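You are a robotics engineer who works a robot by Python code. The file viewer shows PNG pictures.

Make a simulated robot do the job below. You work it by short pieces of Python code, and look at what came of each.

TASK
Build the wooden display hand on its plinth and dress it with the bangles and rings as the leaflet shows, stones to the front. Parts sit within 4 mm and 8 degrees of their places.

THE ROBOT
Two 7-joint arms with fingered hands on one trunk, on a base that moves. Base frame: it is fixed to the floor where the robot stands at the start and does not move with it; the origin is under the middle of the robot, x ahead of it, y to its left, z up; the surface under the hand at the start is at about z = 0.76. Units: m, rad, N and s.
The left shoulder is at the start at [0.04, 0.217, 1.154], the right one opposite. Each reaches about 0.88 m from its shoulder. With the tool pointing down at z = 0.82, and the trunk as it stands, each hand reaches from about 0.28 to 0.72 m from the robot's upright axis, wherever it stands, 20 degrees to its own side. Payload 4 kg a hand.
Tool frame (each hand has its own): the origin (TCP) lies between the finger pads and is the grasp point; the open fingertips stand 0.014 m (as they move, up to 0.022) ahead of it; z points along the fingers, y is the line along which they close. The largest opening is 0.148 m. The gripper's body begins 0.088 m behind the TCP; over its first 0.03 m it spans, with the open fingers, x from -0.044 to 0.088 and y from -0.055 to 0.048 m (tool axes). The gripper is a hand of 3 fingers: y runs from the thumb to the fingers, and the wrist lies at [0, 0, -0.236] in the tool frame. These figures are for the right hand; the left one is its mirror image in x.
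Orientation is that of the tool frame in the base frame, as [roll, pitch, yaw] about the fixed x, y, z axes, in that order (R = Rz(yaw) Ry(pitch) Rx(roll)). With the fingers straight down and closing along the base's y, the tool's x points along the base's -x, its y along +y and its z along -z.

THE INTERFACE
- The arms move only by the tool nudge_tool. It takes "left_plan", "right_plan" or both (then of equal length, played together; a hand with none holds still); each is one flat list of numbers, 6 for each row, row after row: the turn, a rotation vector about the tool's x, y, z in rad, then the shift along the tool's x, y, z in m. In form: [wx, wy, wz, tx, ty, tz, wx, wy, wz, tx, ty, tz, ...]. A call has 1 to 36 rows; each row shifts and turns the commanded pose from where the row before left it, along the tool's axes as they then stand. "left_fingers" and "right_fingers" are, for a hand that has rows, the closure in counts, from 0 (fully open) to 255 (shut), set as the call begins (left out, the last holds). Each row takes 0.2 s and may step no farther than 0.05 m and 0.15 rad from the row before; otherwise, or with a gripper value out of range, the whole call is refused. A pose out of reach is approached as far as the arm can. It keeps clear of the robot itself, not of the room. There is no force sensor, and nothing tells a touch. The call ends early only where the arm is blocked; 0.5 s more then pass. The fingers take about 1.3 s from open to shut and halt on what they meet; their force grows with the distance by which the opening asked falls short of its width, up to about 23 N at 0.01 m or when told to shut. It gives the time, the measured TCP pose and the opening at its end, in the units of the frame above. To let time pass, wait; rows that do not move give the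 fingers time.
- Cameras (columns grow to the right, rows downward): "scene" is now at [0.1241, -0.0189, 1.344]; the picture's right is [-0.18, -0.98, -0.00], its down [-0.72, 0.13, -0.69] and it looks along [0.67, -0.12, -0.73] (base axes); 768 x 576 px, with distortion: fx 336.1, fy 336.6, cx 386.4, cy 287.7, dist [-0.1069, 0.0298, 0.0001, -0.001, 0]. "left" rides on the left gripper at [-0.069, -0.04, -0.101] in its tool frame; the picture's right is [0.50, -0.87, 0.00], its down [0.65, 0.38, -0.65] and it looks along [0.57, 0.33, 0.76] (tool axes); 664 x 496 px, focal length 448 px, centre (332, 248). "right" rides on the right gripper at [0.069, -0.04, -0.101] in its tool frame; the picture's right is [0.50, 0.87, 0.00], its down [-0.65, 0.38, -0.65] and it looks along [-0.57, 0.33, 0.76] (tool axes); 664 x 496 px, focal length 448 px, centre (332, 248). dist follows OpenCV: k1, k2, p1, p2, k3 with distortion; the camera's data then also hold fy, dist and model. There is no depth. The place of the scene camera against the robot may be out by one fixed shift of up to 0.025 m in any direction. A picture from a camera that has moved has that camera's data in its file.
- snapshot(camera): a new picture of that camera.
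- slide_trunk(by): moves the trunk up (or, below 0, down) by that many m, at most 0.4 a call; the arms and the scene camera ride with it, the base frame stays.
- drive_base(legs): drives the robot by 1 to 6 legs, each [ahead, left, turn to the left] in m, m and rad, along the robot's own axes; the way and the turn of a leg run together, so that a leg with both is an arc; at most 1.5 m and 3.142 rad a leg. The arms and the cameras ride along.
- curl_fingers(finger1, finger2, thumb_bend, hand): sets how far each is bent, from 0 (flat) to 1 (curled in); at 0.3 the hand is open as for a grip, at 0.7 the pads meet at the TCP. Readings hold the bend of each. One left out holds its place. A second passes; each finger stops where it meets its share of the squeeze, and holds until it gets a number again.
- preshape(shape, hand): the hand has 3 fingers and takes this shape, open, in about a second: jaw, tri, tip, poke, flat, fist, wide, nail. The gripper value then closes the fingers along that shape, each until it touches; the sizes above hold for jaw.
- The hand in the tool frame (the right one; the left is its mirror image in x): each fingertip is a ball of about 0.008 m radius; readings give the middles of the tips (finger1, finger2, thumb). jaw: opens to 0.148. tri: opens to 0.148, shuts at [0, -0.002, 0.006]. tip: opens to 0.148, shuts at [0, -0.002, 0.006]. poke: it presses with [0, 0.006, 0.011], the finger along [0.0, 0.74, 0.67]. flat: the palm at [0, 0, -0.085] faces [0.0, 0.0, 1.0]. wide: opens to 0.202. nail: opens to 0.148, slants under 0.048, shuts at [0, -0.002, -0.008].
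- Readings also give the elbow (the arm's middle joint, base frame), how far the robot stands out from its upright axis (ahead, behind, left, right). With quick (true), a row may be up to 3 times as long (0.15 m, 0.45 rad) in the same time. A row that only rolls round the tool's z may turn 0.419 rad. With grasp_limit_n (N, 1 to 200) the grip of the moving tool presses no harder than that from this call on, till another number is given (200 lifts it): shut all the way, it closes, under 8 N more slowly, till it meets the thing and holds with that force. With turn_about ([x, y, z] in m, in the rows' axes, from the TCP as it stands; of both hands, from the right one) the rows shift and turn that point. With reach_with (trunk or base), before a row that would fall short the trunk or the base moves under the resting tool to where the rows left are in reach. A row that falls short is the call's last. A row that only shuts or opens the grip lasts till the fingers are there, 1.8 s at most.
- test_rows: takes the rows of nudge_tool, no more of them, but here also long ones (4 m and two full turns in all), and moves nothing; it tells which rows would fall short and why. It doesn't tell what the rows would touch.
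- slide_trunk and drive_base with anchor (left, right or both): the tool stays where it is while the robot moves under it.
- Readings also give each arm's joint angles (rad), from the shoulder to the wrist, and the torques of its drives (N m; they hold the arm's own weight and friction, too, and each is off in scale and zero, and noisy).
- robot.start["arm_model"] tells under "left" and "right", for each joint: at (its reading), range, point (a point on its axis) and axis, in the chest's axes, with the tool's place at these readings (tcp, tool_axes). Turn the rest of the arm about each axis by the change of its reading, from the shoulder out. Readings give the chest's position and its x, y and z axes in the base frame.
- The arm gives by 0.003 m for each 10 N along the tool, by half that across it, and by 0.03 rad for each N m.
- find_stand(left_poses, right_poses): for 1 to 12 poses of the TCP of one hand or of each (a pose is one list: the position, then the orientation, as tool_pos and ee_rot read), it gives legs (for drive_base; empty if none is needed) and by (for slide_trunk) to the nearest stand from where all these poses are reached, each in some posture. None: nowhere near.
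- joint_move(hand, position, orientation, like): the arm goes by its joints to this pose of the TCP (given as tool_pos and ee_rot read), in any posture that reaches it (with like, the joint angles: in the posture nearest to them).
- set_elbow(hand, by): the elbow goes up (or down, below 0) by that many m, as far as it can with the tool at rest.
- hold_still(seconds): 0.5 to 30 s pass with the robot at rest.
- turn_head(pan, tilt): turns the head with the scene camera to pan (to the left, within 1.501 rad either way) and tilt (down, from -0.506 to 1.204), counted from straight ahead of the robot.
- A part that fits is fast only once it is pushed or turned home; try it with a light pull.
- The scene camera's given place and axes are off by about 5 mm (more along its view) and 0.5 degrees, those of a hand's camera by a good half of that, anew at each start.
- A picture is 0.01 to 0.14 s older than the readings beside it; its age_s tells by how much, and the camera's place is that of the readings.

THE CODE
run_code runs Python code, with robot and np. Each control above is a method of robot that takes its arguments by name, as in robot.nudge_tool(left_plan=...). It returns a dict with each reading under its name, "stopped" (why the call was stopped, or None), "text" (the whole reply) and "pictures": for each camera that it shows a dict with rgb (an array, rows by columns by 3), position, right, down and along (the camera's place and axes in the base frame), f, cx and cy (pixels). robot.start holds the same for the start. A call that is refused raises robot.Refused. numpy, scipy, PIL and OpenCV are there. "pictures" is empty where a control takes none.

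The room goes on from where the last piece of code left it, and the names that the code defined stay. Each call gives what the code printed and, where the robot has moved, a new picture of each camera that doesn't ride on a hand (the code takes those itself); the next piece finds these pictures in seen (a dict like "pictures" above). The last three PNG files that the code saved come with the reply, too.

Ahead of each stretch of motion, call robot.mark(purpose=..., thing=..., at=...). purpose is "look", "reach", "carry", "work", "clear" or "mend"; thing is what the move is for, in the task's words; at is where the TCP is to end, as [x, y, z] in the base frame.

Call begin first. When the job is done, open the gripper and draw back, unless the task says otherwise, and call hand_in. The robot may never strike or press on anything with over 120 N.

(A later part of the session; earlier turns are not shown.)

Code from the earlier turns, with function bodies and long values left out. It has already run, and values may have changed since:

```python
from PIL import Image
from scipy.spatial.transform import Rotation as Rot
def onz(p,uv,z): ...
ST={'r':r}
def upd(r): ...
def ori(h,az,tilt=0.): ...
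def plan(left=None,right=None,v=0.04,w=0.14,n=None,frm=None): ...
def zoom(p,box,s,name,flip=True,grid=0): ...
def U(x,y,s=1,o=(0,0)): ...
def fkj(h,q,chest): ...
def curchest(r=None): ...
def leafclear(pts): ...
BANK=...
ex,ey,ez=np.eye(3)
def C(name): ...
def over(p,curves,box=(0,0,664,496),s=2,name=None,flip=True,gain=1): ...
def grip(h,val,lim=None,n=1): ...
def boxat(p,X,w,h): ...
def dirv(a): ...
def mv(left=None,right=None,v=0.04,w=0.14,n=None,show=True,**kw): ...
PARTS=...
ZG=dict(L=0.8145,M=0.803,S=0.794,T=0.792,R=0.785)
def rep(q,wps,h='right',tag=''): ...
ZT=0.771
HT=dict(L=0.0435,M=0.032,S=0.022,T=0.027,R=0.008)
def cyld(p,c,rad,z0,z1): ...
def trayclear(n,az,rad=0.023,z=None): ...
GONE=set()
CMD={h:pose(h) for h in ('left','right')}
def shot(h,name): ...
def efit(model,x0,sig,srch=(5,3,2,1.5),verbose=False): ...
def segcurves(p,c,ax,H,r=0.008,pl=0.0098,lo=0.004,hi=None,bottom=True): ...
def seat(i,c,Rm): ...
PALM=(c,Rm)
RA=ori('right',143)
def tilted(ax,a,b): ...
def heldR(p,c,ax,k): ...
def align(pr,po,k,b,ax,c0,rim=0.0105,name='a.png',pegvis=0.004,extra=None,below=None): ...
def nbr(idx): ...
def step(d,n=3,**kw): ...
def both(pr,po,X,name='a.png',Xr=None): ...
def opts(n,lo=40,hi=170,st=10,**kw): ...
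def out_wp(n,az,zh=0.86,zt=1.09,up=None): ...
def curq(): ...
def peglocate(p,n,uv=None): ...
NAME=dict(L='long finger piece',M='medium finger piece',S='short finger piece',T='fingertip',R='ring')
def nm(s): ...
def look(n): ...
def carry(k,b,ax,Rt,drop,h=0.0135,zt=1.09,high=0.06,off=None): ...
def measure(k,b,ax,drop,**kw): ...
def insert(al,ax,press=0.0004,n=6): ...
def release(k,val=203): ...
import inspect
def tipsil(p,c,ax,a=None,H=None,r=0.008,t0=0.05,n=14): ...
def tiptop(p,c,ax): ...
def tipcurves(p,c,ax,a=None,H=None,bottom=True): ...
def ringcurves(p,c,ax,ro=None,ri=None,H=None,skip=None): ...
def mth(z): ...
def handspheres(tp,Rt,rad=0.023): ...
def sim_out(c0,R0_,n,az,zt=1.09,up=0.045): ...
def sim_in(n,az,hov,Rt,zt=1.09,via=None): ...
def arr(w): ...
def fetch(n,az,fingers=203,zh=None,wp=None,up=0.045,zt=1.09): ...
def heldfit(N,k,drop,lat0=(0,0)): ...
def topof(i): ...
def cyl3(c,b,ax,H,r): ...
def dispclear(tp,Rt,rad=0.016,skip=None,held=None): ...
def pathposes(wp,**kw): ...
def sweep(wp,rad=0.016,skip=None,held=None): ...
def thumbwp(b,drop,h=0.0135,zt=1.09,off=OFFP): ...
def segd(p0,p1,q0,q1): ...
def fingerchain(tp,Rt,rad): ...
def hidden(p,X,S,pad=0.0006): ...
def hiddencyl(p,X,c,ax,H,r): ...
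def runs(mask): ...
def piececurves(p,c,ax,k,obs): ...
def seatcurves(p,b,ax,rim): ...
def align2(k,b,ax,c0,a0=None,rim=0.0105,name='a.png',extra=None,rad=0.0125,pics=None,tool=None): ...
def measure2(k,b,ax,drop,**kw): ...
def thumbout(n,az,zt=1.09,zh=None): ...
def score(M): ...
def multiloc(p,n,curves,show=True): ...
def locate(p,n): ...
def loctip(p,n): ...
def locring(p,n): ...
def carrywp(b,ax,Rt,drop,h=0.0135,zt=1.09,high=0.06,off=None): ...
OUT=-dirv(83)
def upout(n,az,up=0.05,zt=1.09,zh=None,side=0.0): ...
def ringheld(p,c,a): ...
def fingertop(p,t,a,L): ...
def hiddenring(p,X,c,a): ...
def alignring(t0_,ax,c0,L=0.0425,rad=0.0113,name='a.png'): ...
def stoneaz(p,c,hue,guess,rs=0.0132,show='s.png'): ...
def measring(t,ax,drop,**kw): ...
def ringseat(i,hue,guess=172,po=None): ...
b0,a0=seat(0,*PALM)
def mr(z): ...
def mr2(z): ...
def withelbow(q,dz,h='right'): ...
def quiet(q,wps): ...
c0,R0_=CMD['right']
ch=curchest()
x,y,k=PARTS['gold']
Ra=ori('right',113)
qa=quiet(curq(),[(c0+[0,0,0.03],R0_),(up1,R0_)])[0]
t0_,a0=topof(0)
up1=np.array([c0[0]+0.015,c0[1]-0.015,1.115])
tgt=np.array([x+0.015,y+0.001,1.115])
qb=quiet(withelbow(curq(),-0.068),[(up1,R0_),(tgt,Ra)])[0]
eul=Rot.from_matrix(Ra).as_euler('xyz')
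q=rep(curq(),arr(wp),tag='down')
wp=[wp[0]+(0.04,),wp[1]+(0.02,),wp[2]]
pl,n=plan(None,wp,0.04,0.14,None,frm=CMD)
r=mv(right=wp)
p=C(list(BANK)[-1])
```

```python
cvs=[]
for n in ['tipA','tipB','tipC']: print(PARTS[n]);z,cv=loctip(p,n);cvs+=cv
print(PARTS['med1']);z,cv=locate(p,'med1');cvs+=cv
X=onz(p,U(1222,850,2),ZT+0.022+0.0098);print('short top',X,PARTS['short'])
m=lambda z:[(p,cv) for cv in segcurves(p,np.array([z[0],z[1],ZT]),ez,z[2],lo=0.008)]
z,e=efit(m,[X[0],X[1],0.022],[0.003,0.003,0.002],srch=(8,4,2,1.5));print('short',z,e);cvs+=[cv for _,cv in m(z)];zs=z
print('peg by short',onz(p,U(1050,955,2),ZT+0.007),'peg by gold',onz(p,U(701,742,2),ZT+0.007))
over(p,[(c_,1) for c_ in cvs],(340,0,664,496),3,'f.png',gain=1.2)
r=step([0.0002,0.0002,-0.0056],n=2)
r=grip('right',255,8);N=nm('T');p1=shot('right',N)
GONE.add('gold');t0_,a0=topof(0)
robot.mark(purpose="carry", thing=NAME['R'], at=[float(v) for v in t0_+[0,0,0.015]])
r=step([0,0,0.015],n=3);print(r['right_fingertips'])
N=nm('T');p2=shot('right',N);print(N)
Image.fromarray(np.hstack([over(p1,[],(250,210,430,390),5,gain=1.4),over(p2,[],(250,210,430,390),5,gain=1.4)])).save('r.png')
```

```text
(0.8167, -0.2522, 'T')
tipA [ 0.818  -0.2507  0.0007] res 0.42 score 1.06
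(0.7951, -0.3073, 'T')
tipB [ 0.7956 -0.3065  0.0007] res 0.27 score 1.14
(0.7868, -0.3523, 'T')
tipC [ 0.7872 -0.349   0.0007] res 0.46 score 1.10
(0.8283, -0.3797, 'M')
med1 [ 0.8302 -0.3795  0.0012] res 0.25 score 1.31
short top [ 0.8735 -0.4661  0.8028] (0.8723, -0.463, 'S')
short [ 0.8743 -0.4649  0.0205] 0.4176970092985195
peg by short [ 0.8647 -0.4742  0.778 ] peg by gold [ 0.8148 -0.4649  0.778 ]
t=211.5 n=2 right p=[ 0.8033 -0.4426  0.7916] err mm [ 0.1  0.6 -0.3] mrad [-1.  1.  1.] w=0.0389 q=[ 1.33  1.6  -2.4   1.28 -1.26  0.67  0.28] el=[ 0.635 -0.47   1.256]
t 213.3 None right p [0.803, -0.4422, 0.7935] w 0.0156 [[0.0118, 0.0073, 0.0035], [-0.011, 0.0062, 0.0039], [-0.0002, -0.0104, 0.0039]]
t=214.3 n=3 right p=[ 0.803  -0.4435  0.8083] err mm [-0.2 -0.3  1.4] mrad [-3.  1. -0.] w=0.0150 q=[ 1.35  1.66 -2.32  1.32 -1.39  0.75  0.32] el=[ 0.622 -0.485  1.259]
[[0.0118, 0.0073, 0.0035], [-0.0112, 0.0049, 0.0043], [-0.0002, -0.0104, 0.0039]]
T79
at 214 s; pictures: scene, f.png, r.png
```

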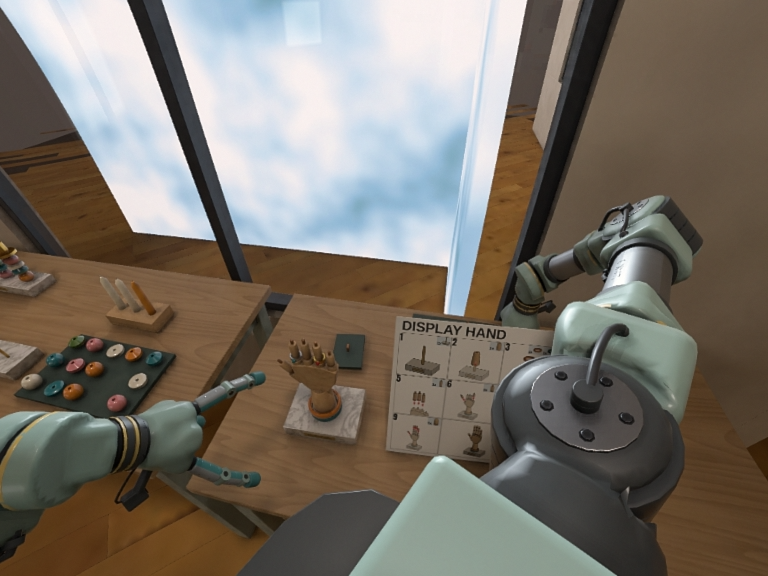

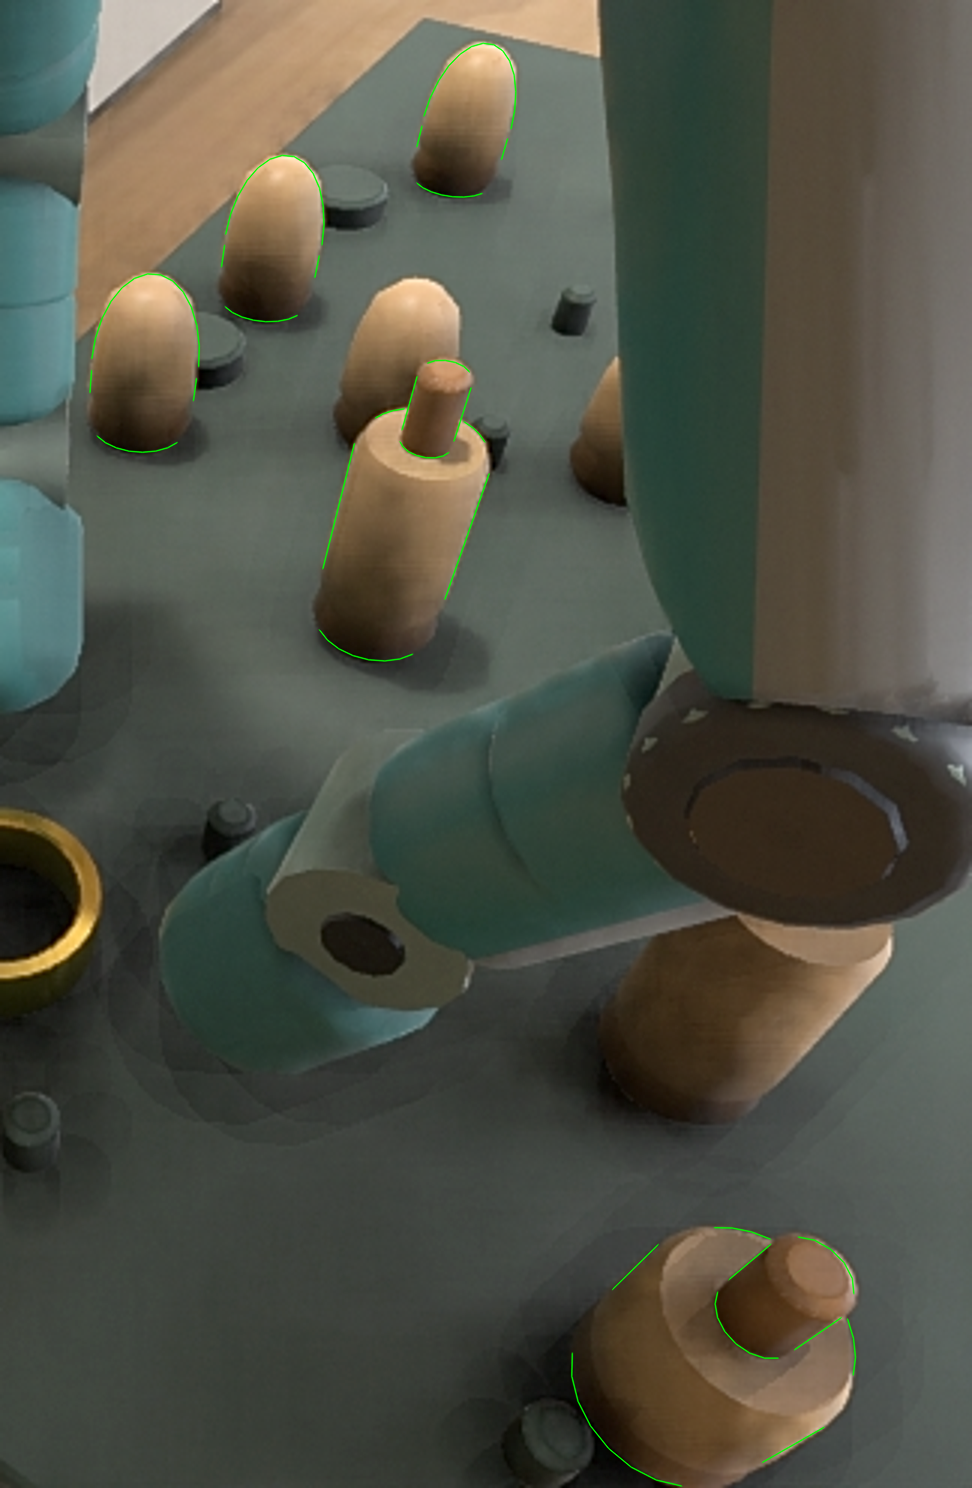

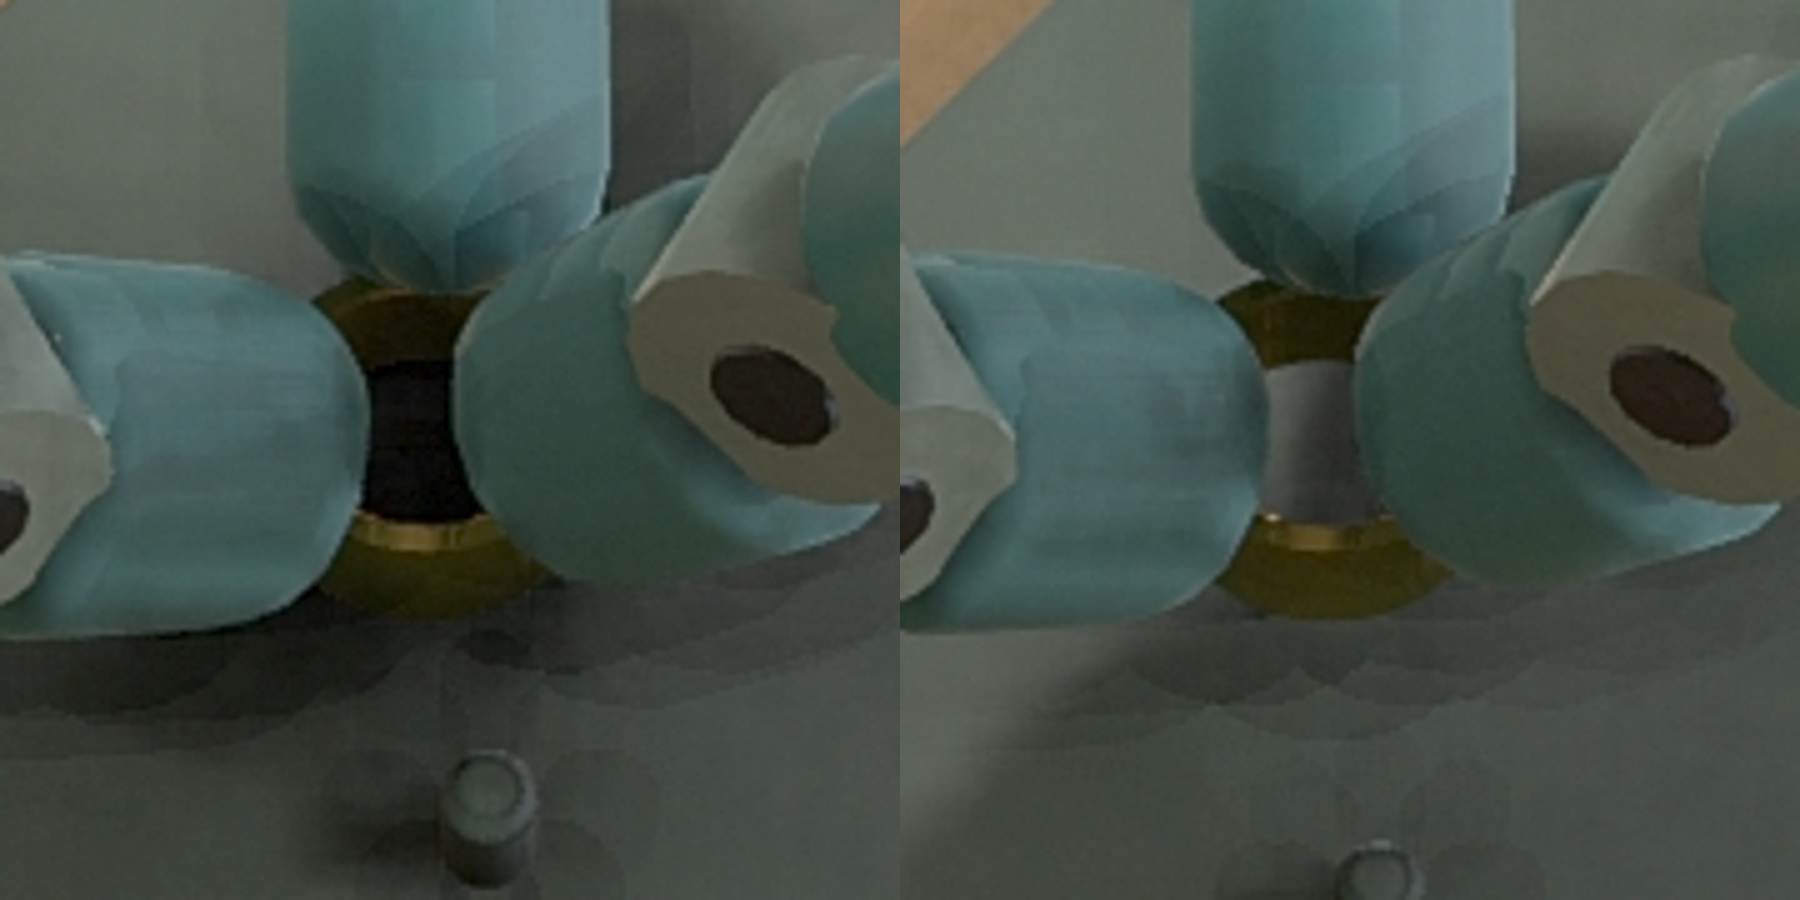

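```python
HT['S']=0.0202;PARTS.update(short=(0.8738,-0.4652,'S'),med1=(0.829,-0.3797,'M'),tipC=(0.787,-0.351,'T'),tipB=(0.7955,-0.3072,'T'))
drop=0.0205;c0,R0_=CMD['right'];hov=t0_+a0*(0.0085+drop)+[0.002,-0.0014,0];zt=1.09
wp=[(c0+[0,0,0.03],R0_,0.01),([c0[0]+0.012,c0[1],0.95],R0_,0.04),([c0[0]+0.012,c0[1],zt],R0_,0.06),(np.array([hov[0],hov[1],zt])+OUT*0.008,RA,0.025),(hov,RA)]
sweep(wp,rad=0.0115,skip=0);rep(curq(),wp,tag='pred')
r=mv(right=wp,v=0.034);print(r['right_fingertips'])
al=measring(t0_,a0,0.0203,L=0.030)
```

```text
rows 23 display (0.0006, 1) left 0.047
pred q [ 1.12  1.07 -1.05  2.14 -2.49  2.24  0.73] el [ 0.699 -0.292  1.205] leaf 0.114 marg [1.61 0.59 0.25 0.33 0.37 0.48 2.28] err 0.0000
t=220.6 n=26 right p=[ 0.6328 -0.0273  1.0249] err mm [ 1.  -0.2 -0.7] mrad [ 0.  2. -3.] w=0.0149 q=[ 1.1   1.07 -1.02  2.16 -2.5   2.26  0.72] el=[ 0.698 -0.295  1.201]
[[0.0118, 0.0073, 0.0035], [-0.0112, 0.0049, 0.0043], [-0.0002, -0.0104, 0.0039]]
offset mm [ 1.78 -2.13 -0.03] bottom over top 6.6 ring tilt [-0.6  1.3 -0. ] finger tilt [ 0.2 -0.3 -0. ] top shift [ 2.  -0.5  1.3] cam [ 0.3  0.7 -0.3] res 0.18
drop 0.0199
at 221 s; pictures: scene, a.png
```

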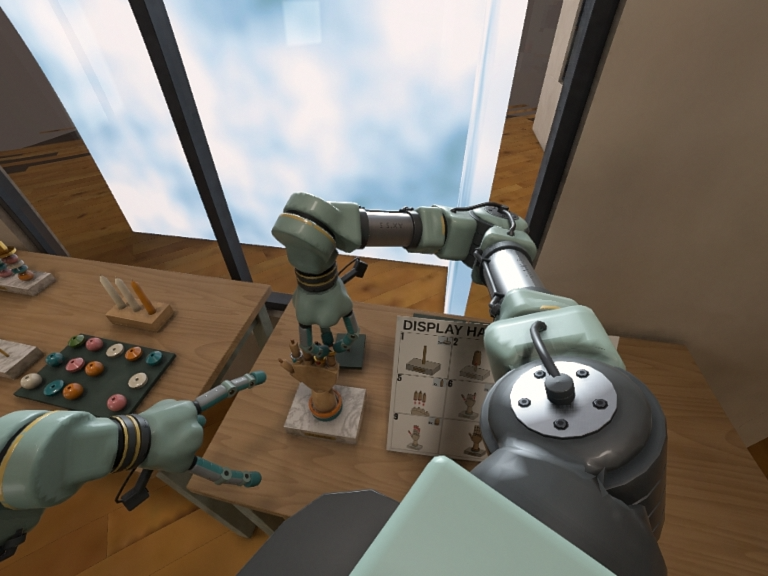

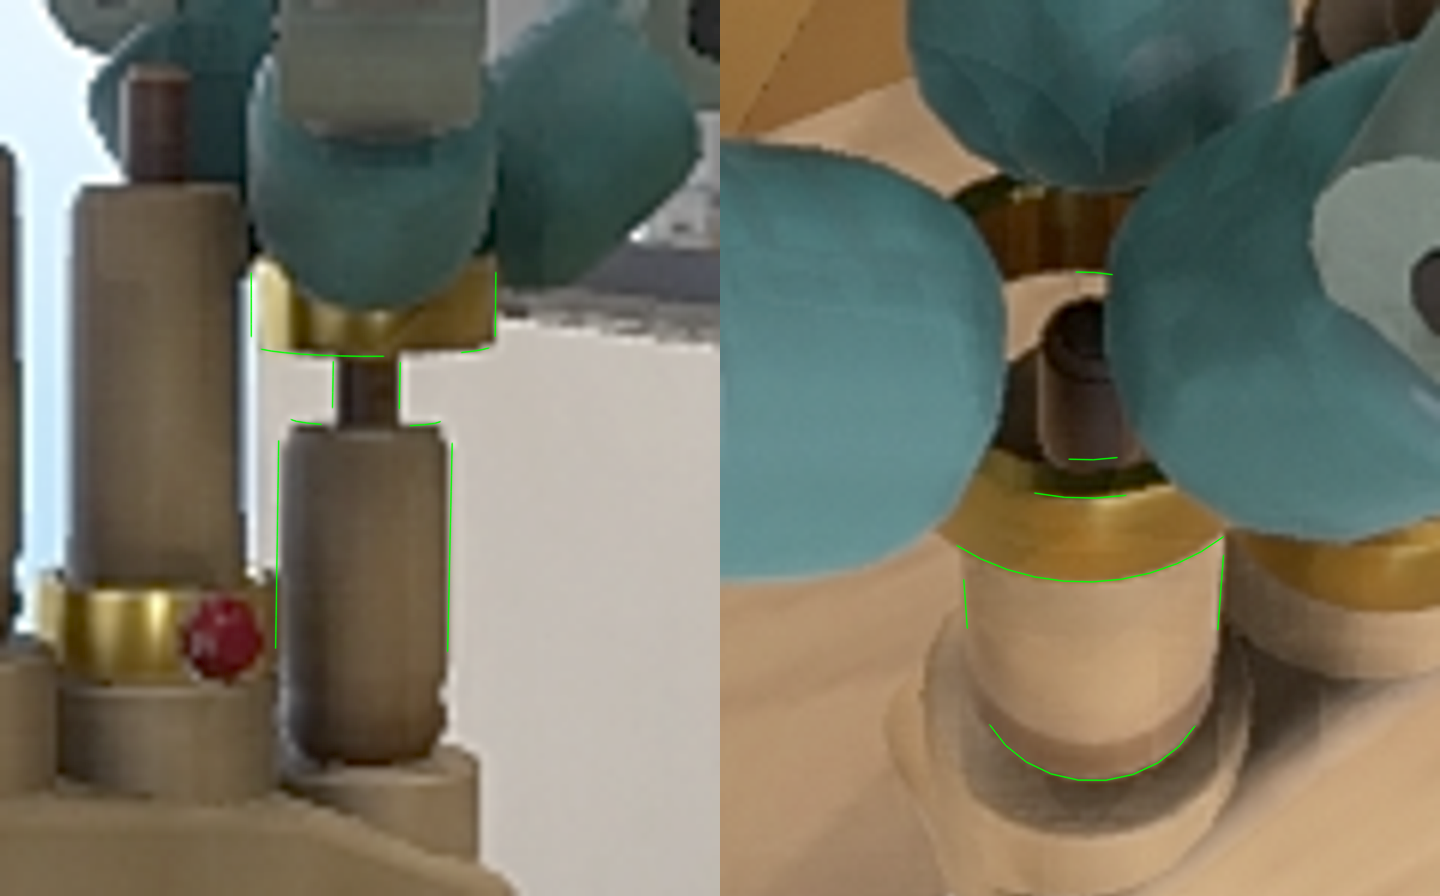

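```python
c0=CMD['right'][0];corr=-al['lat']+OUT*0.0006
r=mv(right=[(c0+corr*0.9-a0*0.002,None,0.001),(c0+corr*0.9-a0*(al['h']-0.0027),None)],n=3)
al2=measring(al['b'],a0,0.0199,L=0.030)
```

```text
t=221.4 n=3 right p=[ 0.6315 -0.0265  1.0212] err mm [ 1.4 -0.8 -0.6] mrad [-1.  1. -3.] w=0.0149 q=[ 1.09  1.07 -1.02  2.17 -2.5   2.26  0.73] el=[ 0.699 -0.294  1.199]
Traceback (most recent call last):
  File "code138", line 3, in <module>
    al2=measring(al['b'],a0,0.0199,L=0.030)
  File "code119", line 4, in measring
    N=nm('H');pr=shot('right',N);po=shot('left',nm('O'));ST['pics']=(pr,po);ST['tool']=TOOL[N];tp,Rt=TOOL[N]
                 ~~~~^^^^^^^^^^^
  File "code71", line 5, in shot
    p=snap(h);tp,Rt=avgpose(pose(h),toolof(p,h),0.4);q=camfrom(p,h,tp,Rt);BANK[name]=(h,q);TOOL[name]=(tp,Rt);EXTRA.pop(name,None);return C(name)
                                                                                                                                          ~^^^^^^
  File "code17", line 2, in C
    def C(name): return corr(BANK[name][1],BANK[name][0],None,EXTRA.get(name))
                        ~~~~^^^^^^^^^^^^^^^^^^^^^^^^^^^^^^^^^^^^^^^^^^^^^^^^^^
TypeError: 'numpy.ndarray' object is not callable
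at 221 s; pictures: scene
```

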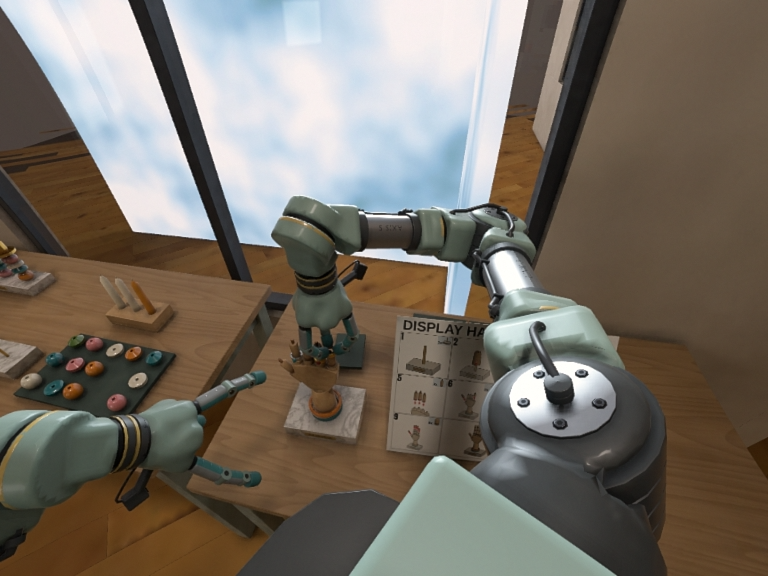

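```python
import linecache,ast
def restore(name):
    keys=sorted([k for k in linecache.cache if k.startswith('code') and k[4:].isdigit()],key=lambda k:int(k[4:]));src=None
    for k in keys:
        txt=''.join(linecache.getlines(k))
        try: tree=ast.parse(txt)
        except Exception: continue
        for nd in tree.body:
            if isinstance(nd,ast.FunctionDef) and nd.name==name: src=ast.get_source_segment(txt,nd)
    print(src);exec(src,globals())
restore('corr')
al2=measring(al['b'],a0,0.0199,L=0.030)
```

```text
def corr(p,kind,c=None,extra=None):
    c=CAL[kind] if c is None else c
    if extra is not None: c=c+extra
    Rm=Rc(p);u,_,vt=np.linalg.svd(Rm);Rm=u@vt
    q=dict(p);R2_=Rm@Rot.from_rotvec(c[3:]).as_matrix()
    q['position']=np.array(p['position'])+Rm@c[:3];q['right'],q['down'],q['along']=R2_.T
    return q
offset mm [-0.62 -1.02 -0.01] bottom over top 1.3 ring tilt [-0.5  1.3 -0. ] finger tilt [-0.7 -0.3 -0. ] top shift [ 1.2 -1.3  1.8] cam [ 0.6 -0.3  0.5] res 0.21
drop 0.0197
at 221 s; pictures: a.png
```

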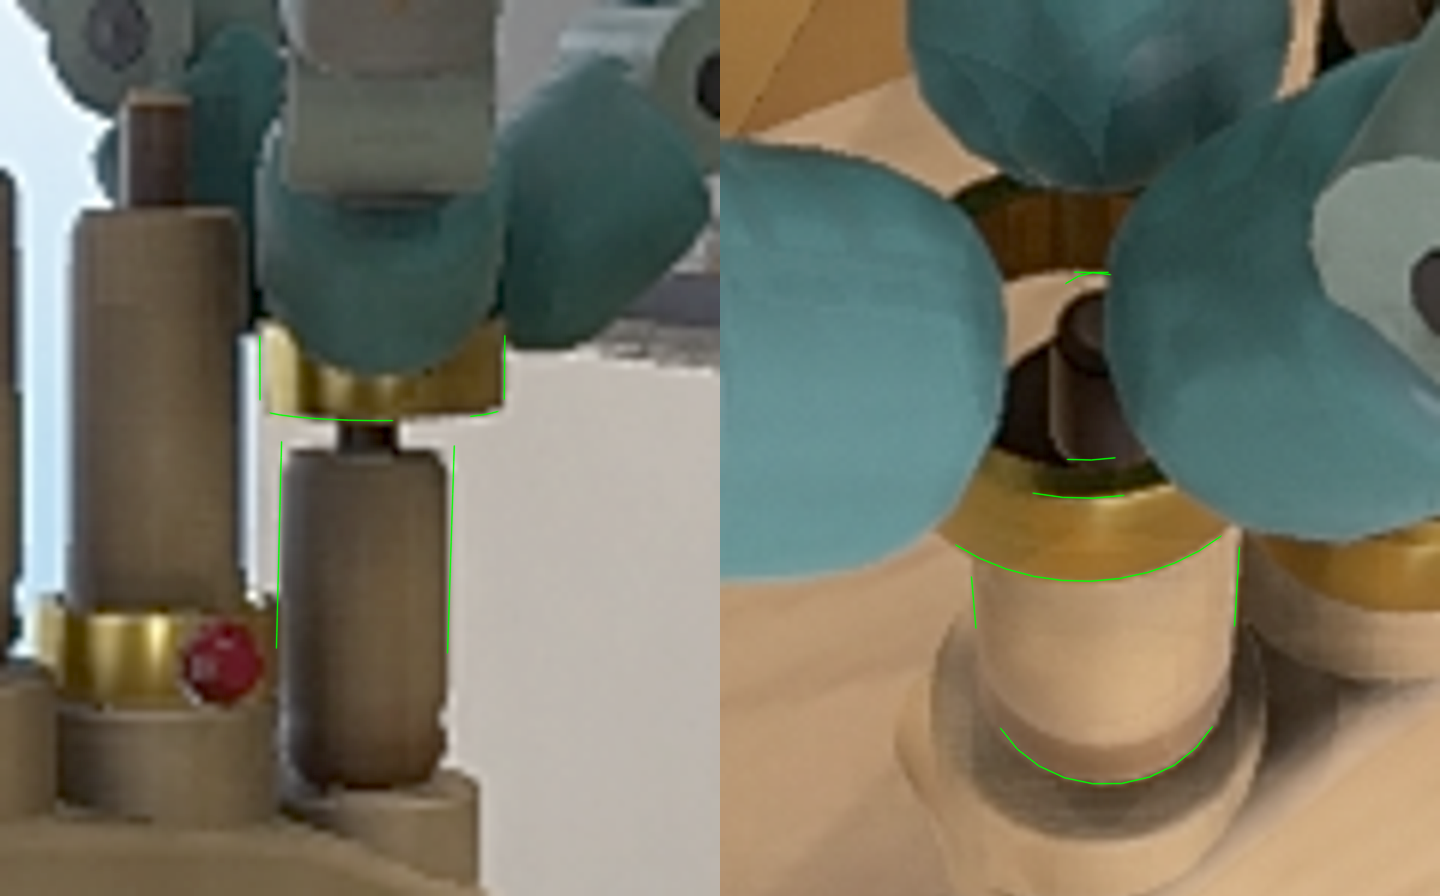

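```python
src=inspect.getsource(alignring).replace("[0.0012]*3+[0.0012]*3","[0.0008,0.0008,0.0002]+[0.0012]*3").replace("if t: h|=hiddenring(p_,cv,c0+z[:3],ax)","if t and (p_ is not po or len(cv)!=4): h|=hiddenring(p_,cv,c0+z[:3],ax)")
exec(src);tp,Rt=ST['tool']
al2=alignring(al['b'],a0,tp+Rt[:,2]*0.0199+[0.0008,-0.0005,0],L=0.030)
```

```text
offset mm [-0.08 -1.72 -0.02] bottom over top 3.2 ring tilt [-0.6  1.4 -0. ] finger tilt [-0.2 -0.1  0. ] top shift [ 0.6 -0.5 -0.1] cam [ 0.2  0.  -0.1] res 0.17
at 221 s; pictures: a.png
```

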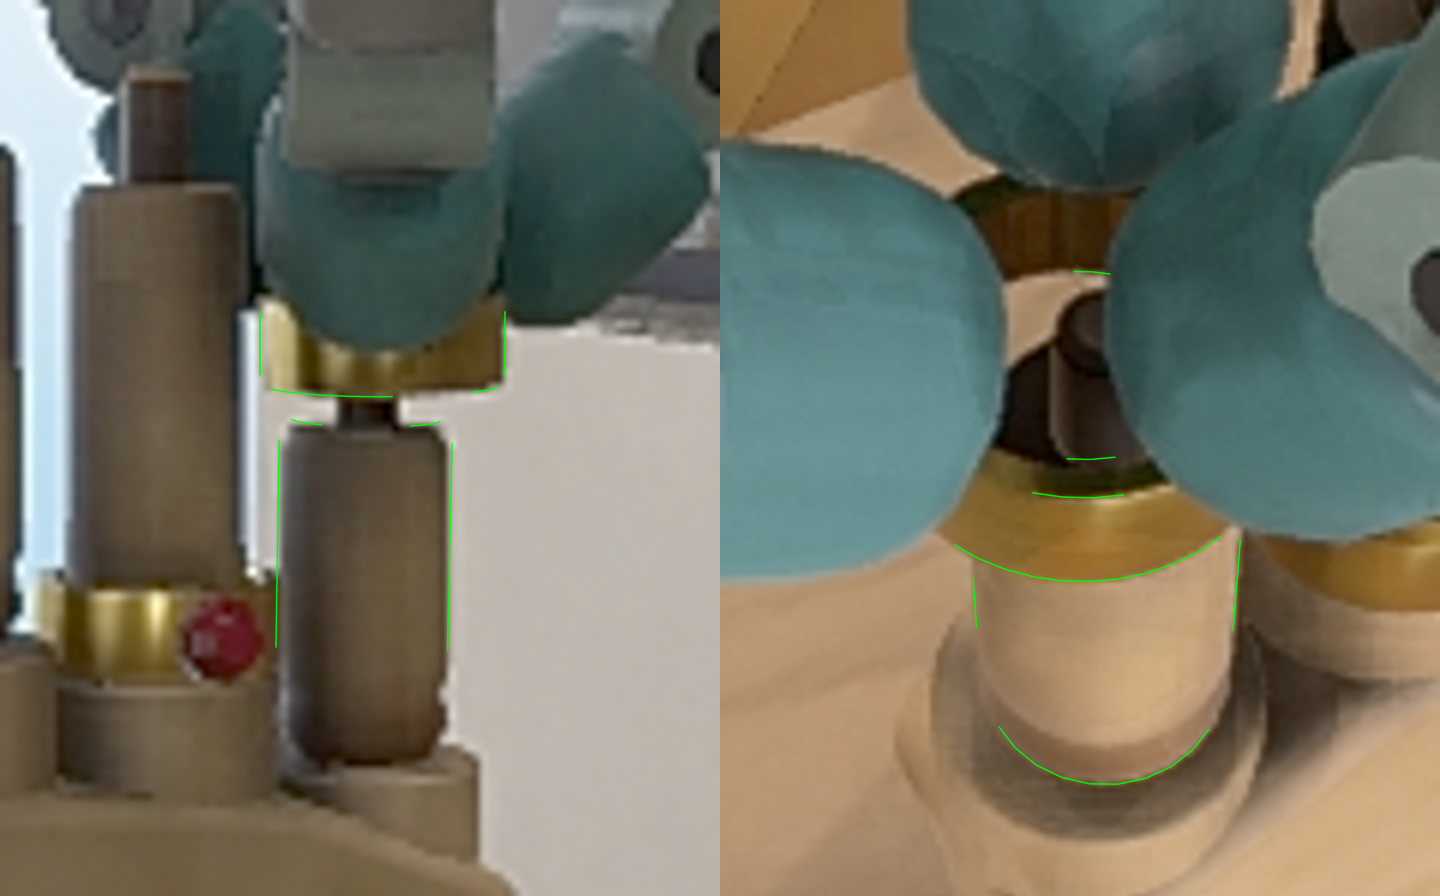

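```python
t0=np.array(ST['r']['right_joint torques']);c0=CMD['right'][0]
r=mv(right=[(c0+[0.0001,0.0011,-0.001],None,0.0003),(c0+[0.0001,0.0011,-0.0077],None)],n=5);print('dtorque',np.round(np.array(r['right_joint torques'])-t0,1),r['right_fingertips'])
pr=shot('right',nm('H'));po=shot('left',nm('O'));both(pr,po,t0_-a0*0.003)
```

```text
t=222.6 n=5 right p=[ 0.6308 -0.0255  1.0136] err mm [ 0.6 -0.9 -0.5] mrad [ 0.  2. -3.] w=0.0149 q=[ 1.08  1.06 -1.02  2.16 -2.51  2.24  0.74] el=[ 0.694 -0.296  1.197]
dtorque [-0.  -1.1 -0.7 -0.9 -0.1  0.  -0.1] [[0.0118, 0.0073, 0.0035], [-0.0112, 0.0049, 0.0043], [-0.0002, -0.0104, 0.0039]]
at 223 s; pictures: scene, a.png
```

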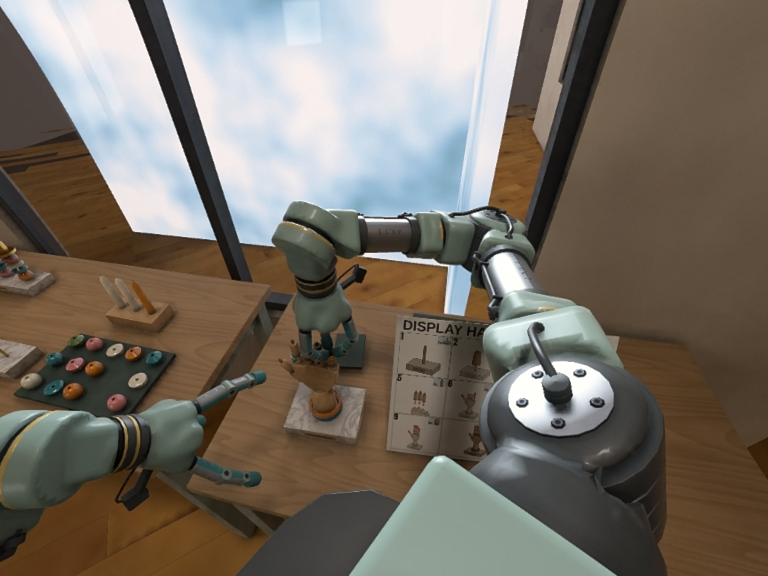

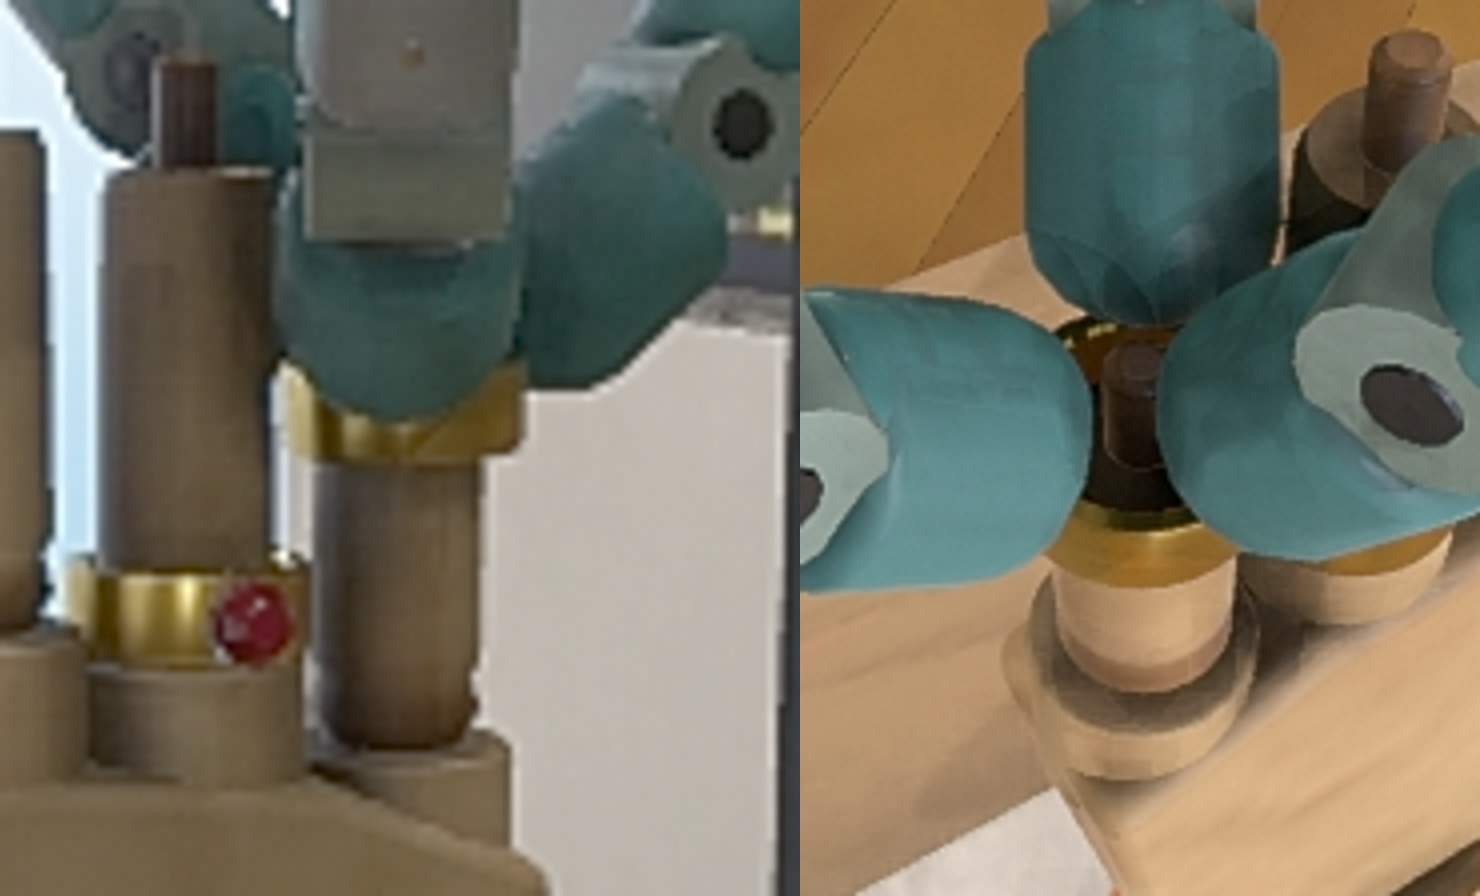

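```python
r=step(OUT*0.0007+[0,0,-0.0008],n=1)
r=release('R',215)
pr=shot('right',nm('H'));po=shot('left',nm('O'));both(pr,po,b0+a0*0.018)
over(po,[],boxat(po,seat(1,*PALM)[0],100,50),16,'s.png',gain=1.4);0
```

```text
t=223.2 n=1 right p=[ 0.6302 -0.0253  1.0133] err mm [ 0.1 -0.   0. ] mrad [ 0.  2. -3.] w=0.0149 q=[ 1.07  1.06 -1.02  2.16 -2.51  2.24  0.74] el=[ 0.694 -0.296  1.197]
t 224.0 None right p [0.63, -0.0254, 1.0132] w 0.0223 [[0.0175, 0.0087, 0.0055], [-0.0161, 0.0097, 0.0064], [0.0005, -0.0192, 0.0064]]
at 224 s; pictures: scene, a.png, s.png
```

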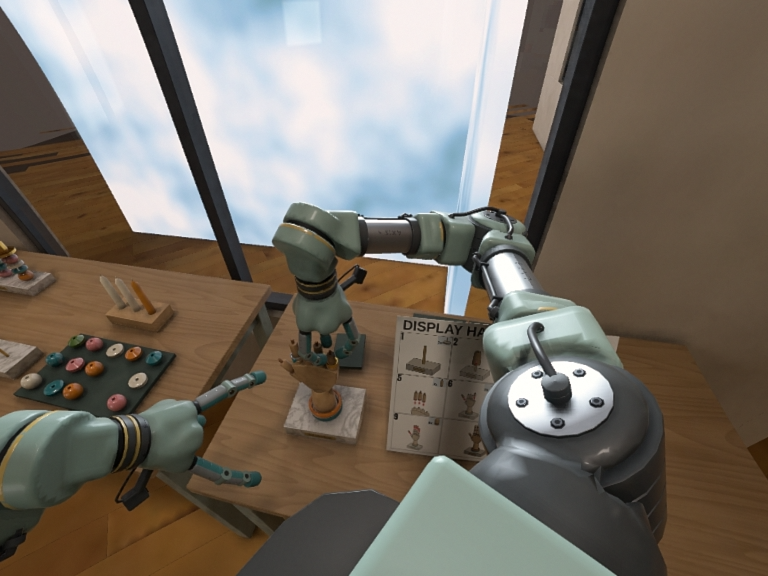

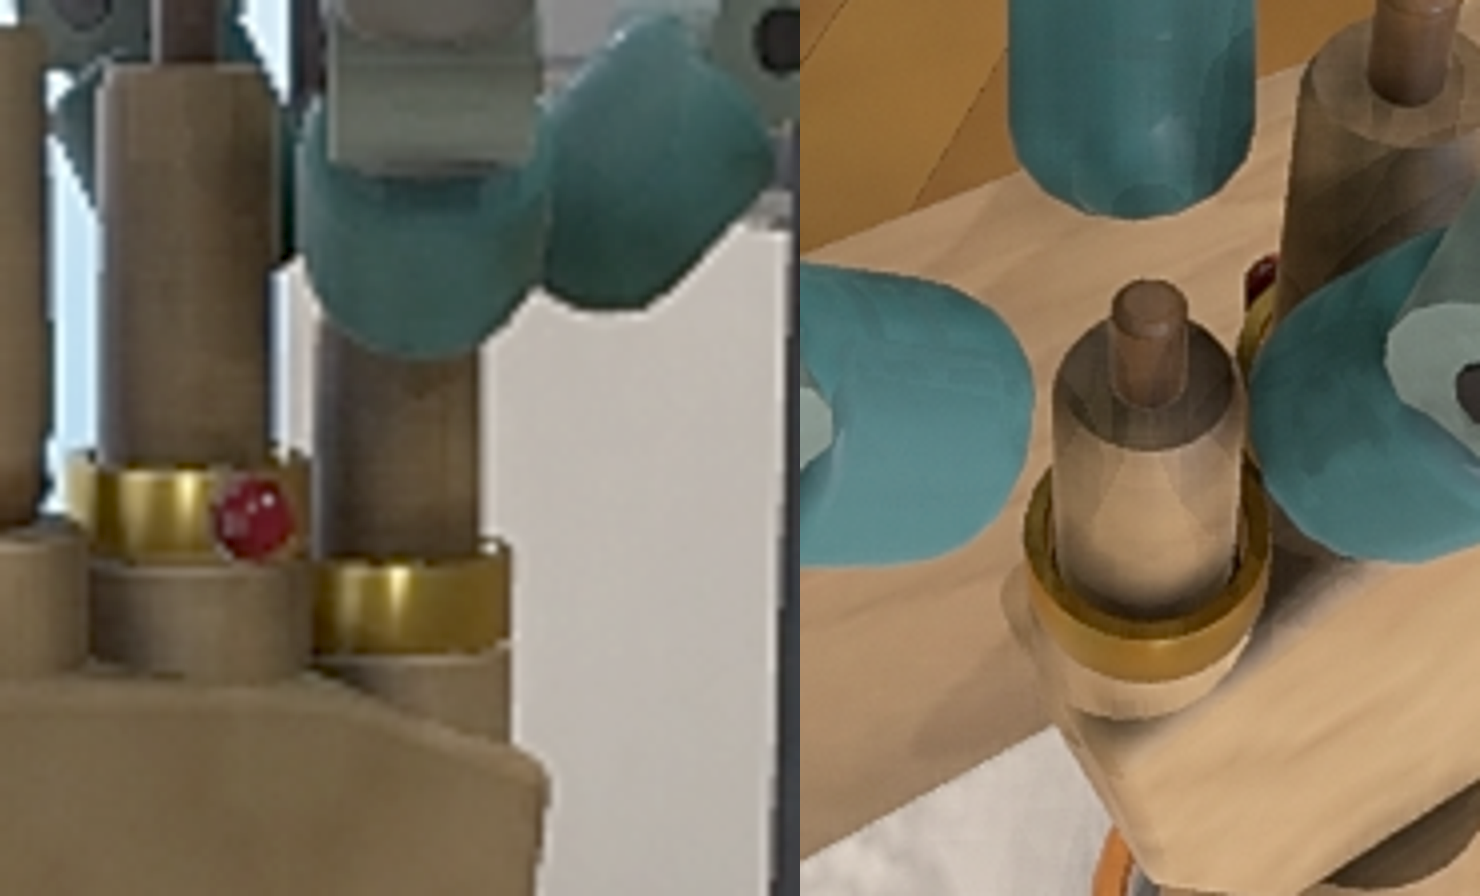

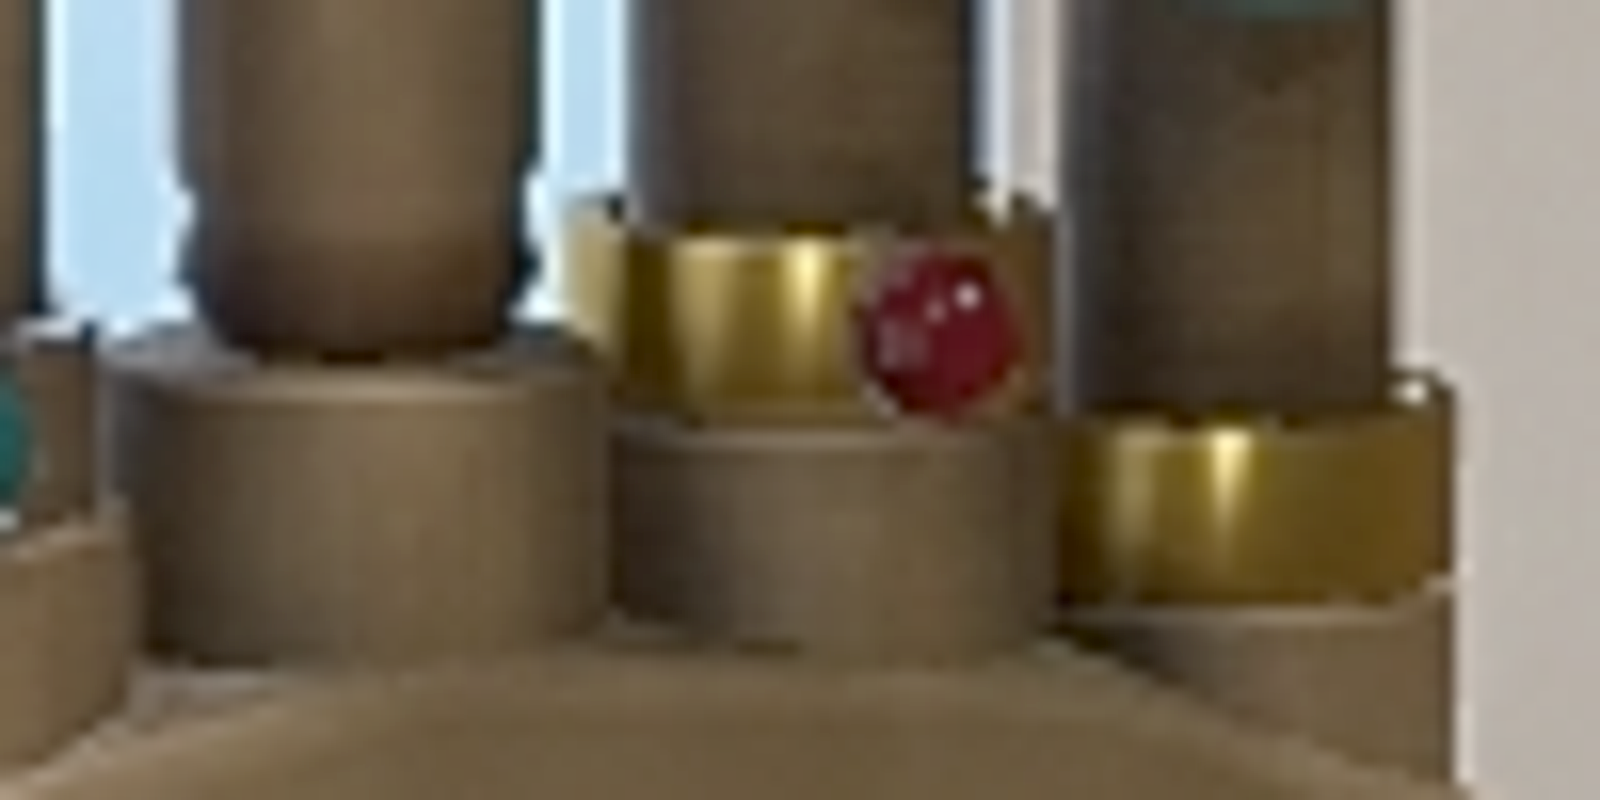

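```python
FZ=[0.0]
def fingerspheres(tp,Rt,rad):
    out=[]
    for a in (30,150,270):
        d=dirv(a)
        for dr,z,rr in ((0.004,0.0055,0.010),(0.010,-0.0005,0.0101),(0.016,-0.0065,0.0102),(0.021,-0.014,0.0105),(0.026,-0.024,0.0105),(0.031,-0.035,0.012)):
            out.append((tp+Rt@((rad+dr)*d+[0,0,z+FZ[0]]),rr))
    return out
MATPEG=[(0.8647,-0.4742),(0.8148,-0.4649),(0.8224,-0.4227),(0.8374,-0.3375),(0.9022,-0.2612),(0.8603,-0.2101),(0.8529,-0.2527),(0.8453,-0.2952),(0.8785,-0.3885),(0.893,-0.305),(0.909,-0.2194)]
BOSS=[(0.8,-0.2686),(0.7897,-0.3286),(0.7794,-0.3909)]
def trayclear(n,az,rad=0.0225,z=None):
    x,y,k=PARTS[n];FZ[0]=0.002;best=(1,'')
    for rd in (rad,0.0125):
        sp=fingerspheres(np.array([x,y,(z or ZG[k])-0.0015]),ori('right',az),rd)
        for c,rr in sp:
            for m,(a,b,kk) in PARTS.items():
                if m==n: continue
                if m in GONE: d=cyld(c,(a,b),0.0027,ZT,ZT+0.007) if kk!='R' else 1
                else:
                    d=cyld(c,(a,b),0.008,ZT,ZT+(HT[kk] if kk!='T' else 0.021))
                    if kk in 'LMST': d=min(d,cyld(c,(a,b),0.003,ZT,ZT+HT[kk]+(0.0095 if kk!='T' else 0)))
                best=min(best,(round(d-rr,4),m))
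            for a in MATPEG: best=min(best,(round(cyld(c,a,0.0027,ZT,ZT+0.007)-rr,4),'peg'))
            for a in BOSS: best=min(best,(round(cyld(c,a,0.008,ZT,ZT+0.004)-rr,4),'boss'))
    FZ[0]=0.0;return best
ZG.update(M=0.803,S=0.796,T=0.7955)
for n in ['med2','med3','med1']: opts(n,60,190,10)
GONE.add('med2');opts('short',60,190,10);GONE.discard('med2')
for i,azs in ((1,(143,)),(2,(203,173)),(3,(203,))):
    t,a=topof(i);print(i,[(az,[dispclear(t+a*0.0262,ori('right',az),rr,i) for rr in (0.013,0.022)]) for az in azs])
```

```text
med2 [(60, -2.8, 'short'), (70, 1.5, 'short'), (80, 6.0, 'short'), (90, 9.6, 'short'), (100, 9.6, 'short'), (110, 6.0, 'short'), (120, 1.4, 'short'), (130, -2.9, 'short'), (140, -6.4, 'short'), (150, -10.1, 'short'), (160, -10.1, 'short'), (170, -6.3, 'short'), (180, -2.8, 'short')]
med3 [(60, -7.0, 'tipE'), (70, -2.9, 'tipE'), (80, 1.6, 'tipE'), (90, 6.1, 'tipE'), (100, 8.9, 'tipE'), (110, 7.5, 'tipE'), (120, 3.8, 'tipE'), (130, -0.7, 'tipE'), (140, -5.1, 'tipE'), (150, -8.0, 'tipE'), (160, -8.0, 'tipE'), (170, -8.0, 'tipE'), (180, -7.0, 'tipE')]
med1 [(60, 3.4, 'tipE'), (70, 4.8, 'tipE'), (80, 1.5, 'tipD'), (90, -1.2, 'tipD'), (100, -2.7, 'tipD'), (110, -1.4, 'tipD'), (120, 1.0, 'tipD'), (130, 5.2, 'tipD'), (140, 3.4, 'tipC'), (150, 3.2, 'tipC'), (160, 5.1, 'tipC'), (170, 4.0, 'tipE'), (180, 3.4, 'tipE')]
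short [(60, 2.7, 'peg'), (70, 1.2, 'peg'), (80, 0.1, 'peg'), (90, -0.6, 'peg'), (100, -0.9, 'peg'), (110, -0.9, 'peg'), (120, -0.6, 'peg'), (130, 0.1, 'peg'), (140, 1.3, 'peg'), (150, 2.8, 'peg'), (160, 4.4, 'peg'), (170, 4.3, 'peg'), (180, 2.7, 'peg')]
1 [(143, [(0.0083, 2), (0.0123, 2)])]
2 [(203, [(0.0061, 3), (0.006, 3)]), (173, [(0.007, 1), (0.0081, 1)])]
3 [(203, [(0.0077, 2), (0.0118, 2)])]
at 224 s; pictures: none, as the robot has not moved
```

```python
OFFM=np.array([0.0015,0.0008,0])
def upout(n,az,up=0.05,zt=1.09,zh=None,side=0.0,first=0.012):
    x,y,k=PARTS[n];c0,R0_=CMD['right'];Ra=ori('right',az);s=dirv(83)*side
    return [(c0+[0,0,first]+s*0.2,R0_,0.005),(c0+[0,0,up]+s,R0_,0.01),(np.array([c0[0]+0.015,c0[1]-0.015,max(zt,c0[2]+up+0.012)])+s,R0_,0.03),([x,y,zt],Ra,0.06),([x,y,zh or ZG[k]],Ra)]
wp=upout('med2',95,side=-0.005);sweep(wp,rad=0.022,skip=0)
d,tp=fetch('med2',95,fingers=203,wp=wp)
```

```text
rows 23 display (0.0061, 1) left 0.044
pred q [ 0.89  1.44 -1.89  0.89 -1.1   0.92  0.28] el [ 0.66  -0.427  1.22 ] leaf 0.141 marg [1.7  0.73 0.67 0.35 0.35 0.48 2.26] err 0.0000
t=229.9 n=23 right p=[ 0.8745 -0.4322  0.8043] err mm [ 2.  -1.   1.3] mrad [-2.  3.  3.] w=0.0295 q=[ 0.9   1.44 -1.9   0.9  -1.1   0.92  0.28] el=[ 0.659 -0.428  1.225]
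med2 [ 0.8717 -0.4309  0.0006] res 0.24 score 1.23
T89 part minus grip mm [-2.5  1.6] tcp z 0.8035
at 230 s; pictures: scene, r.png
```

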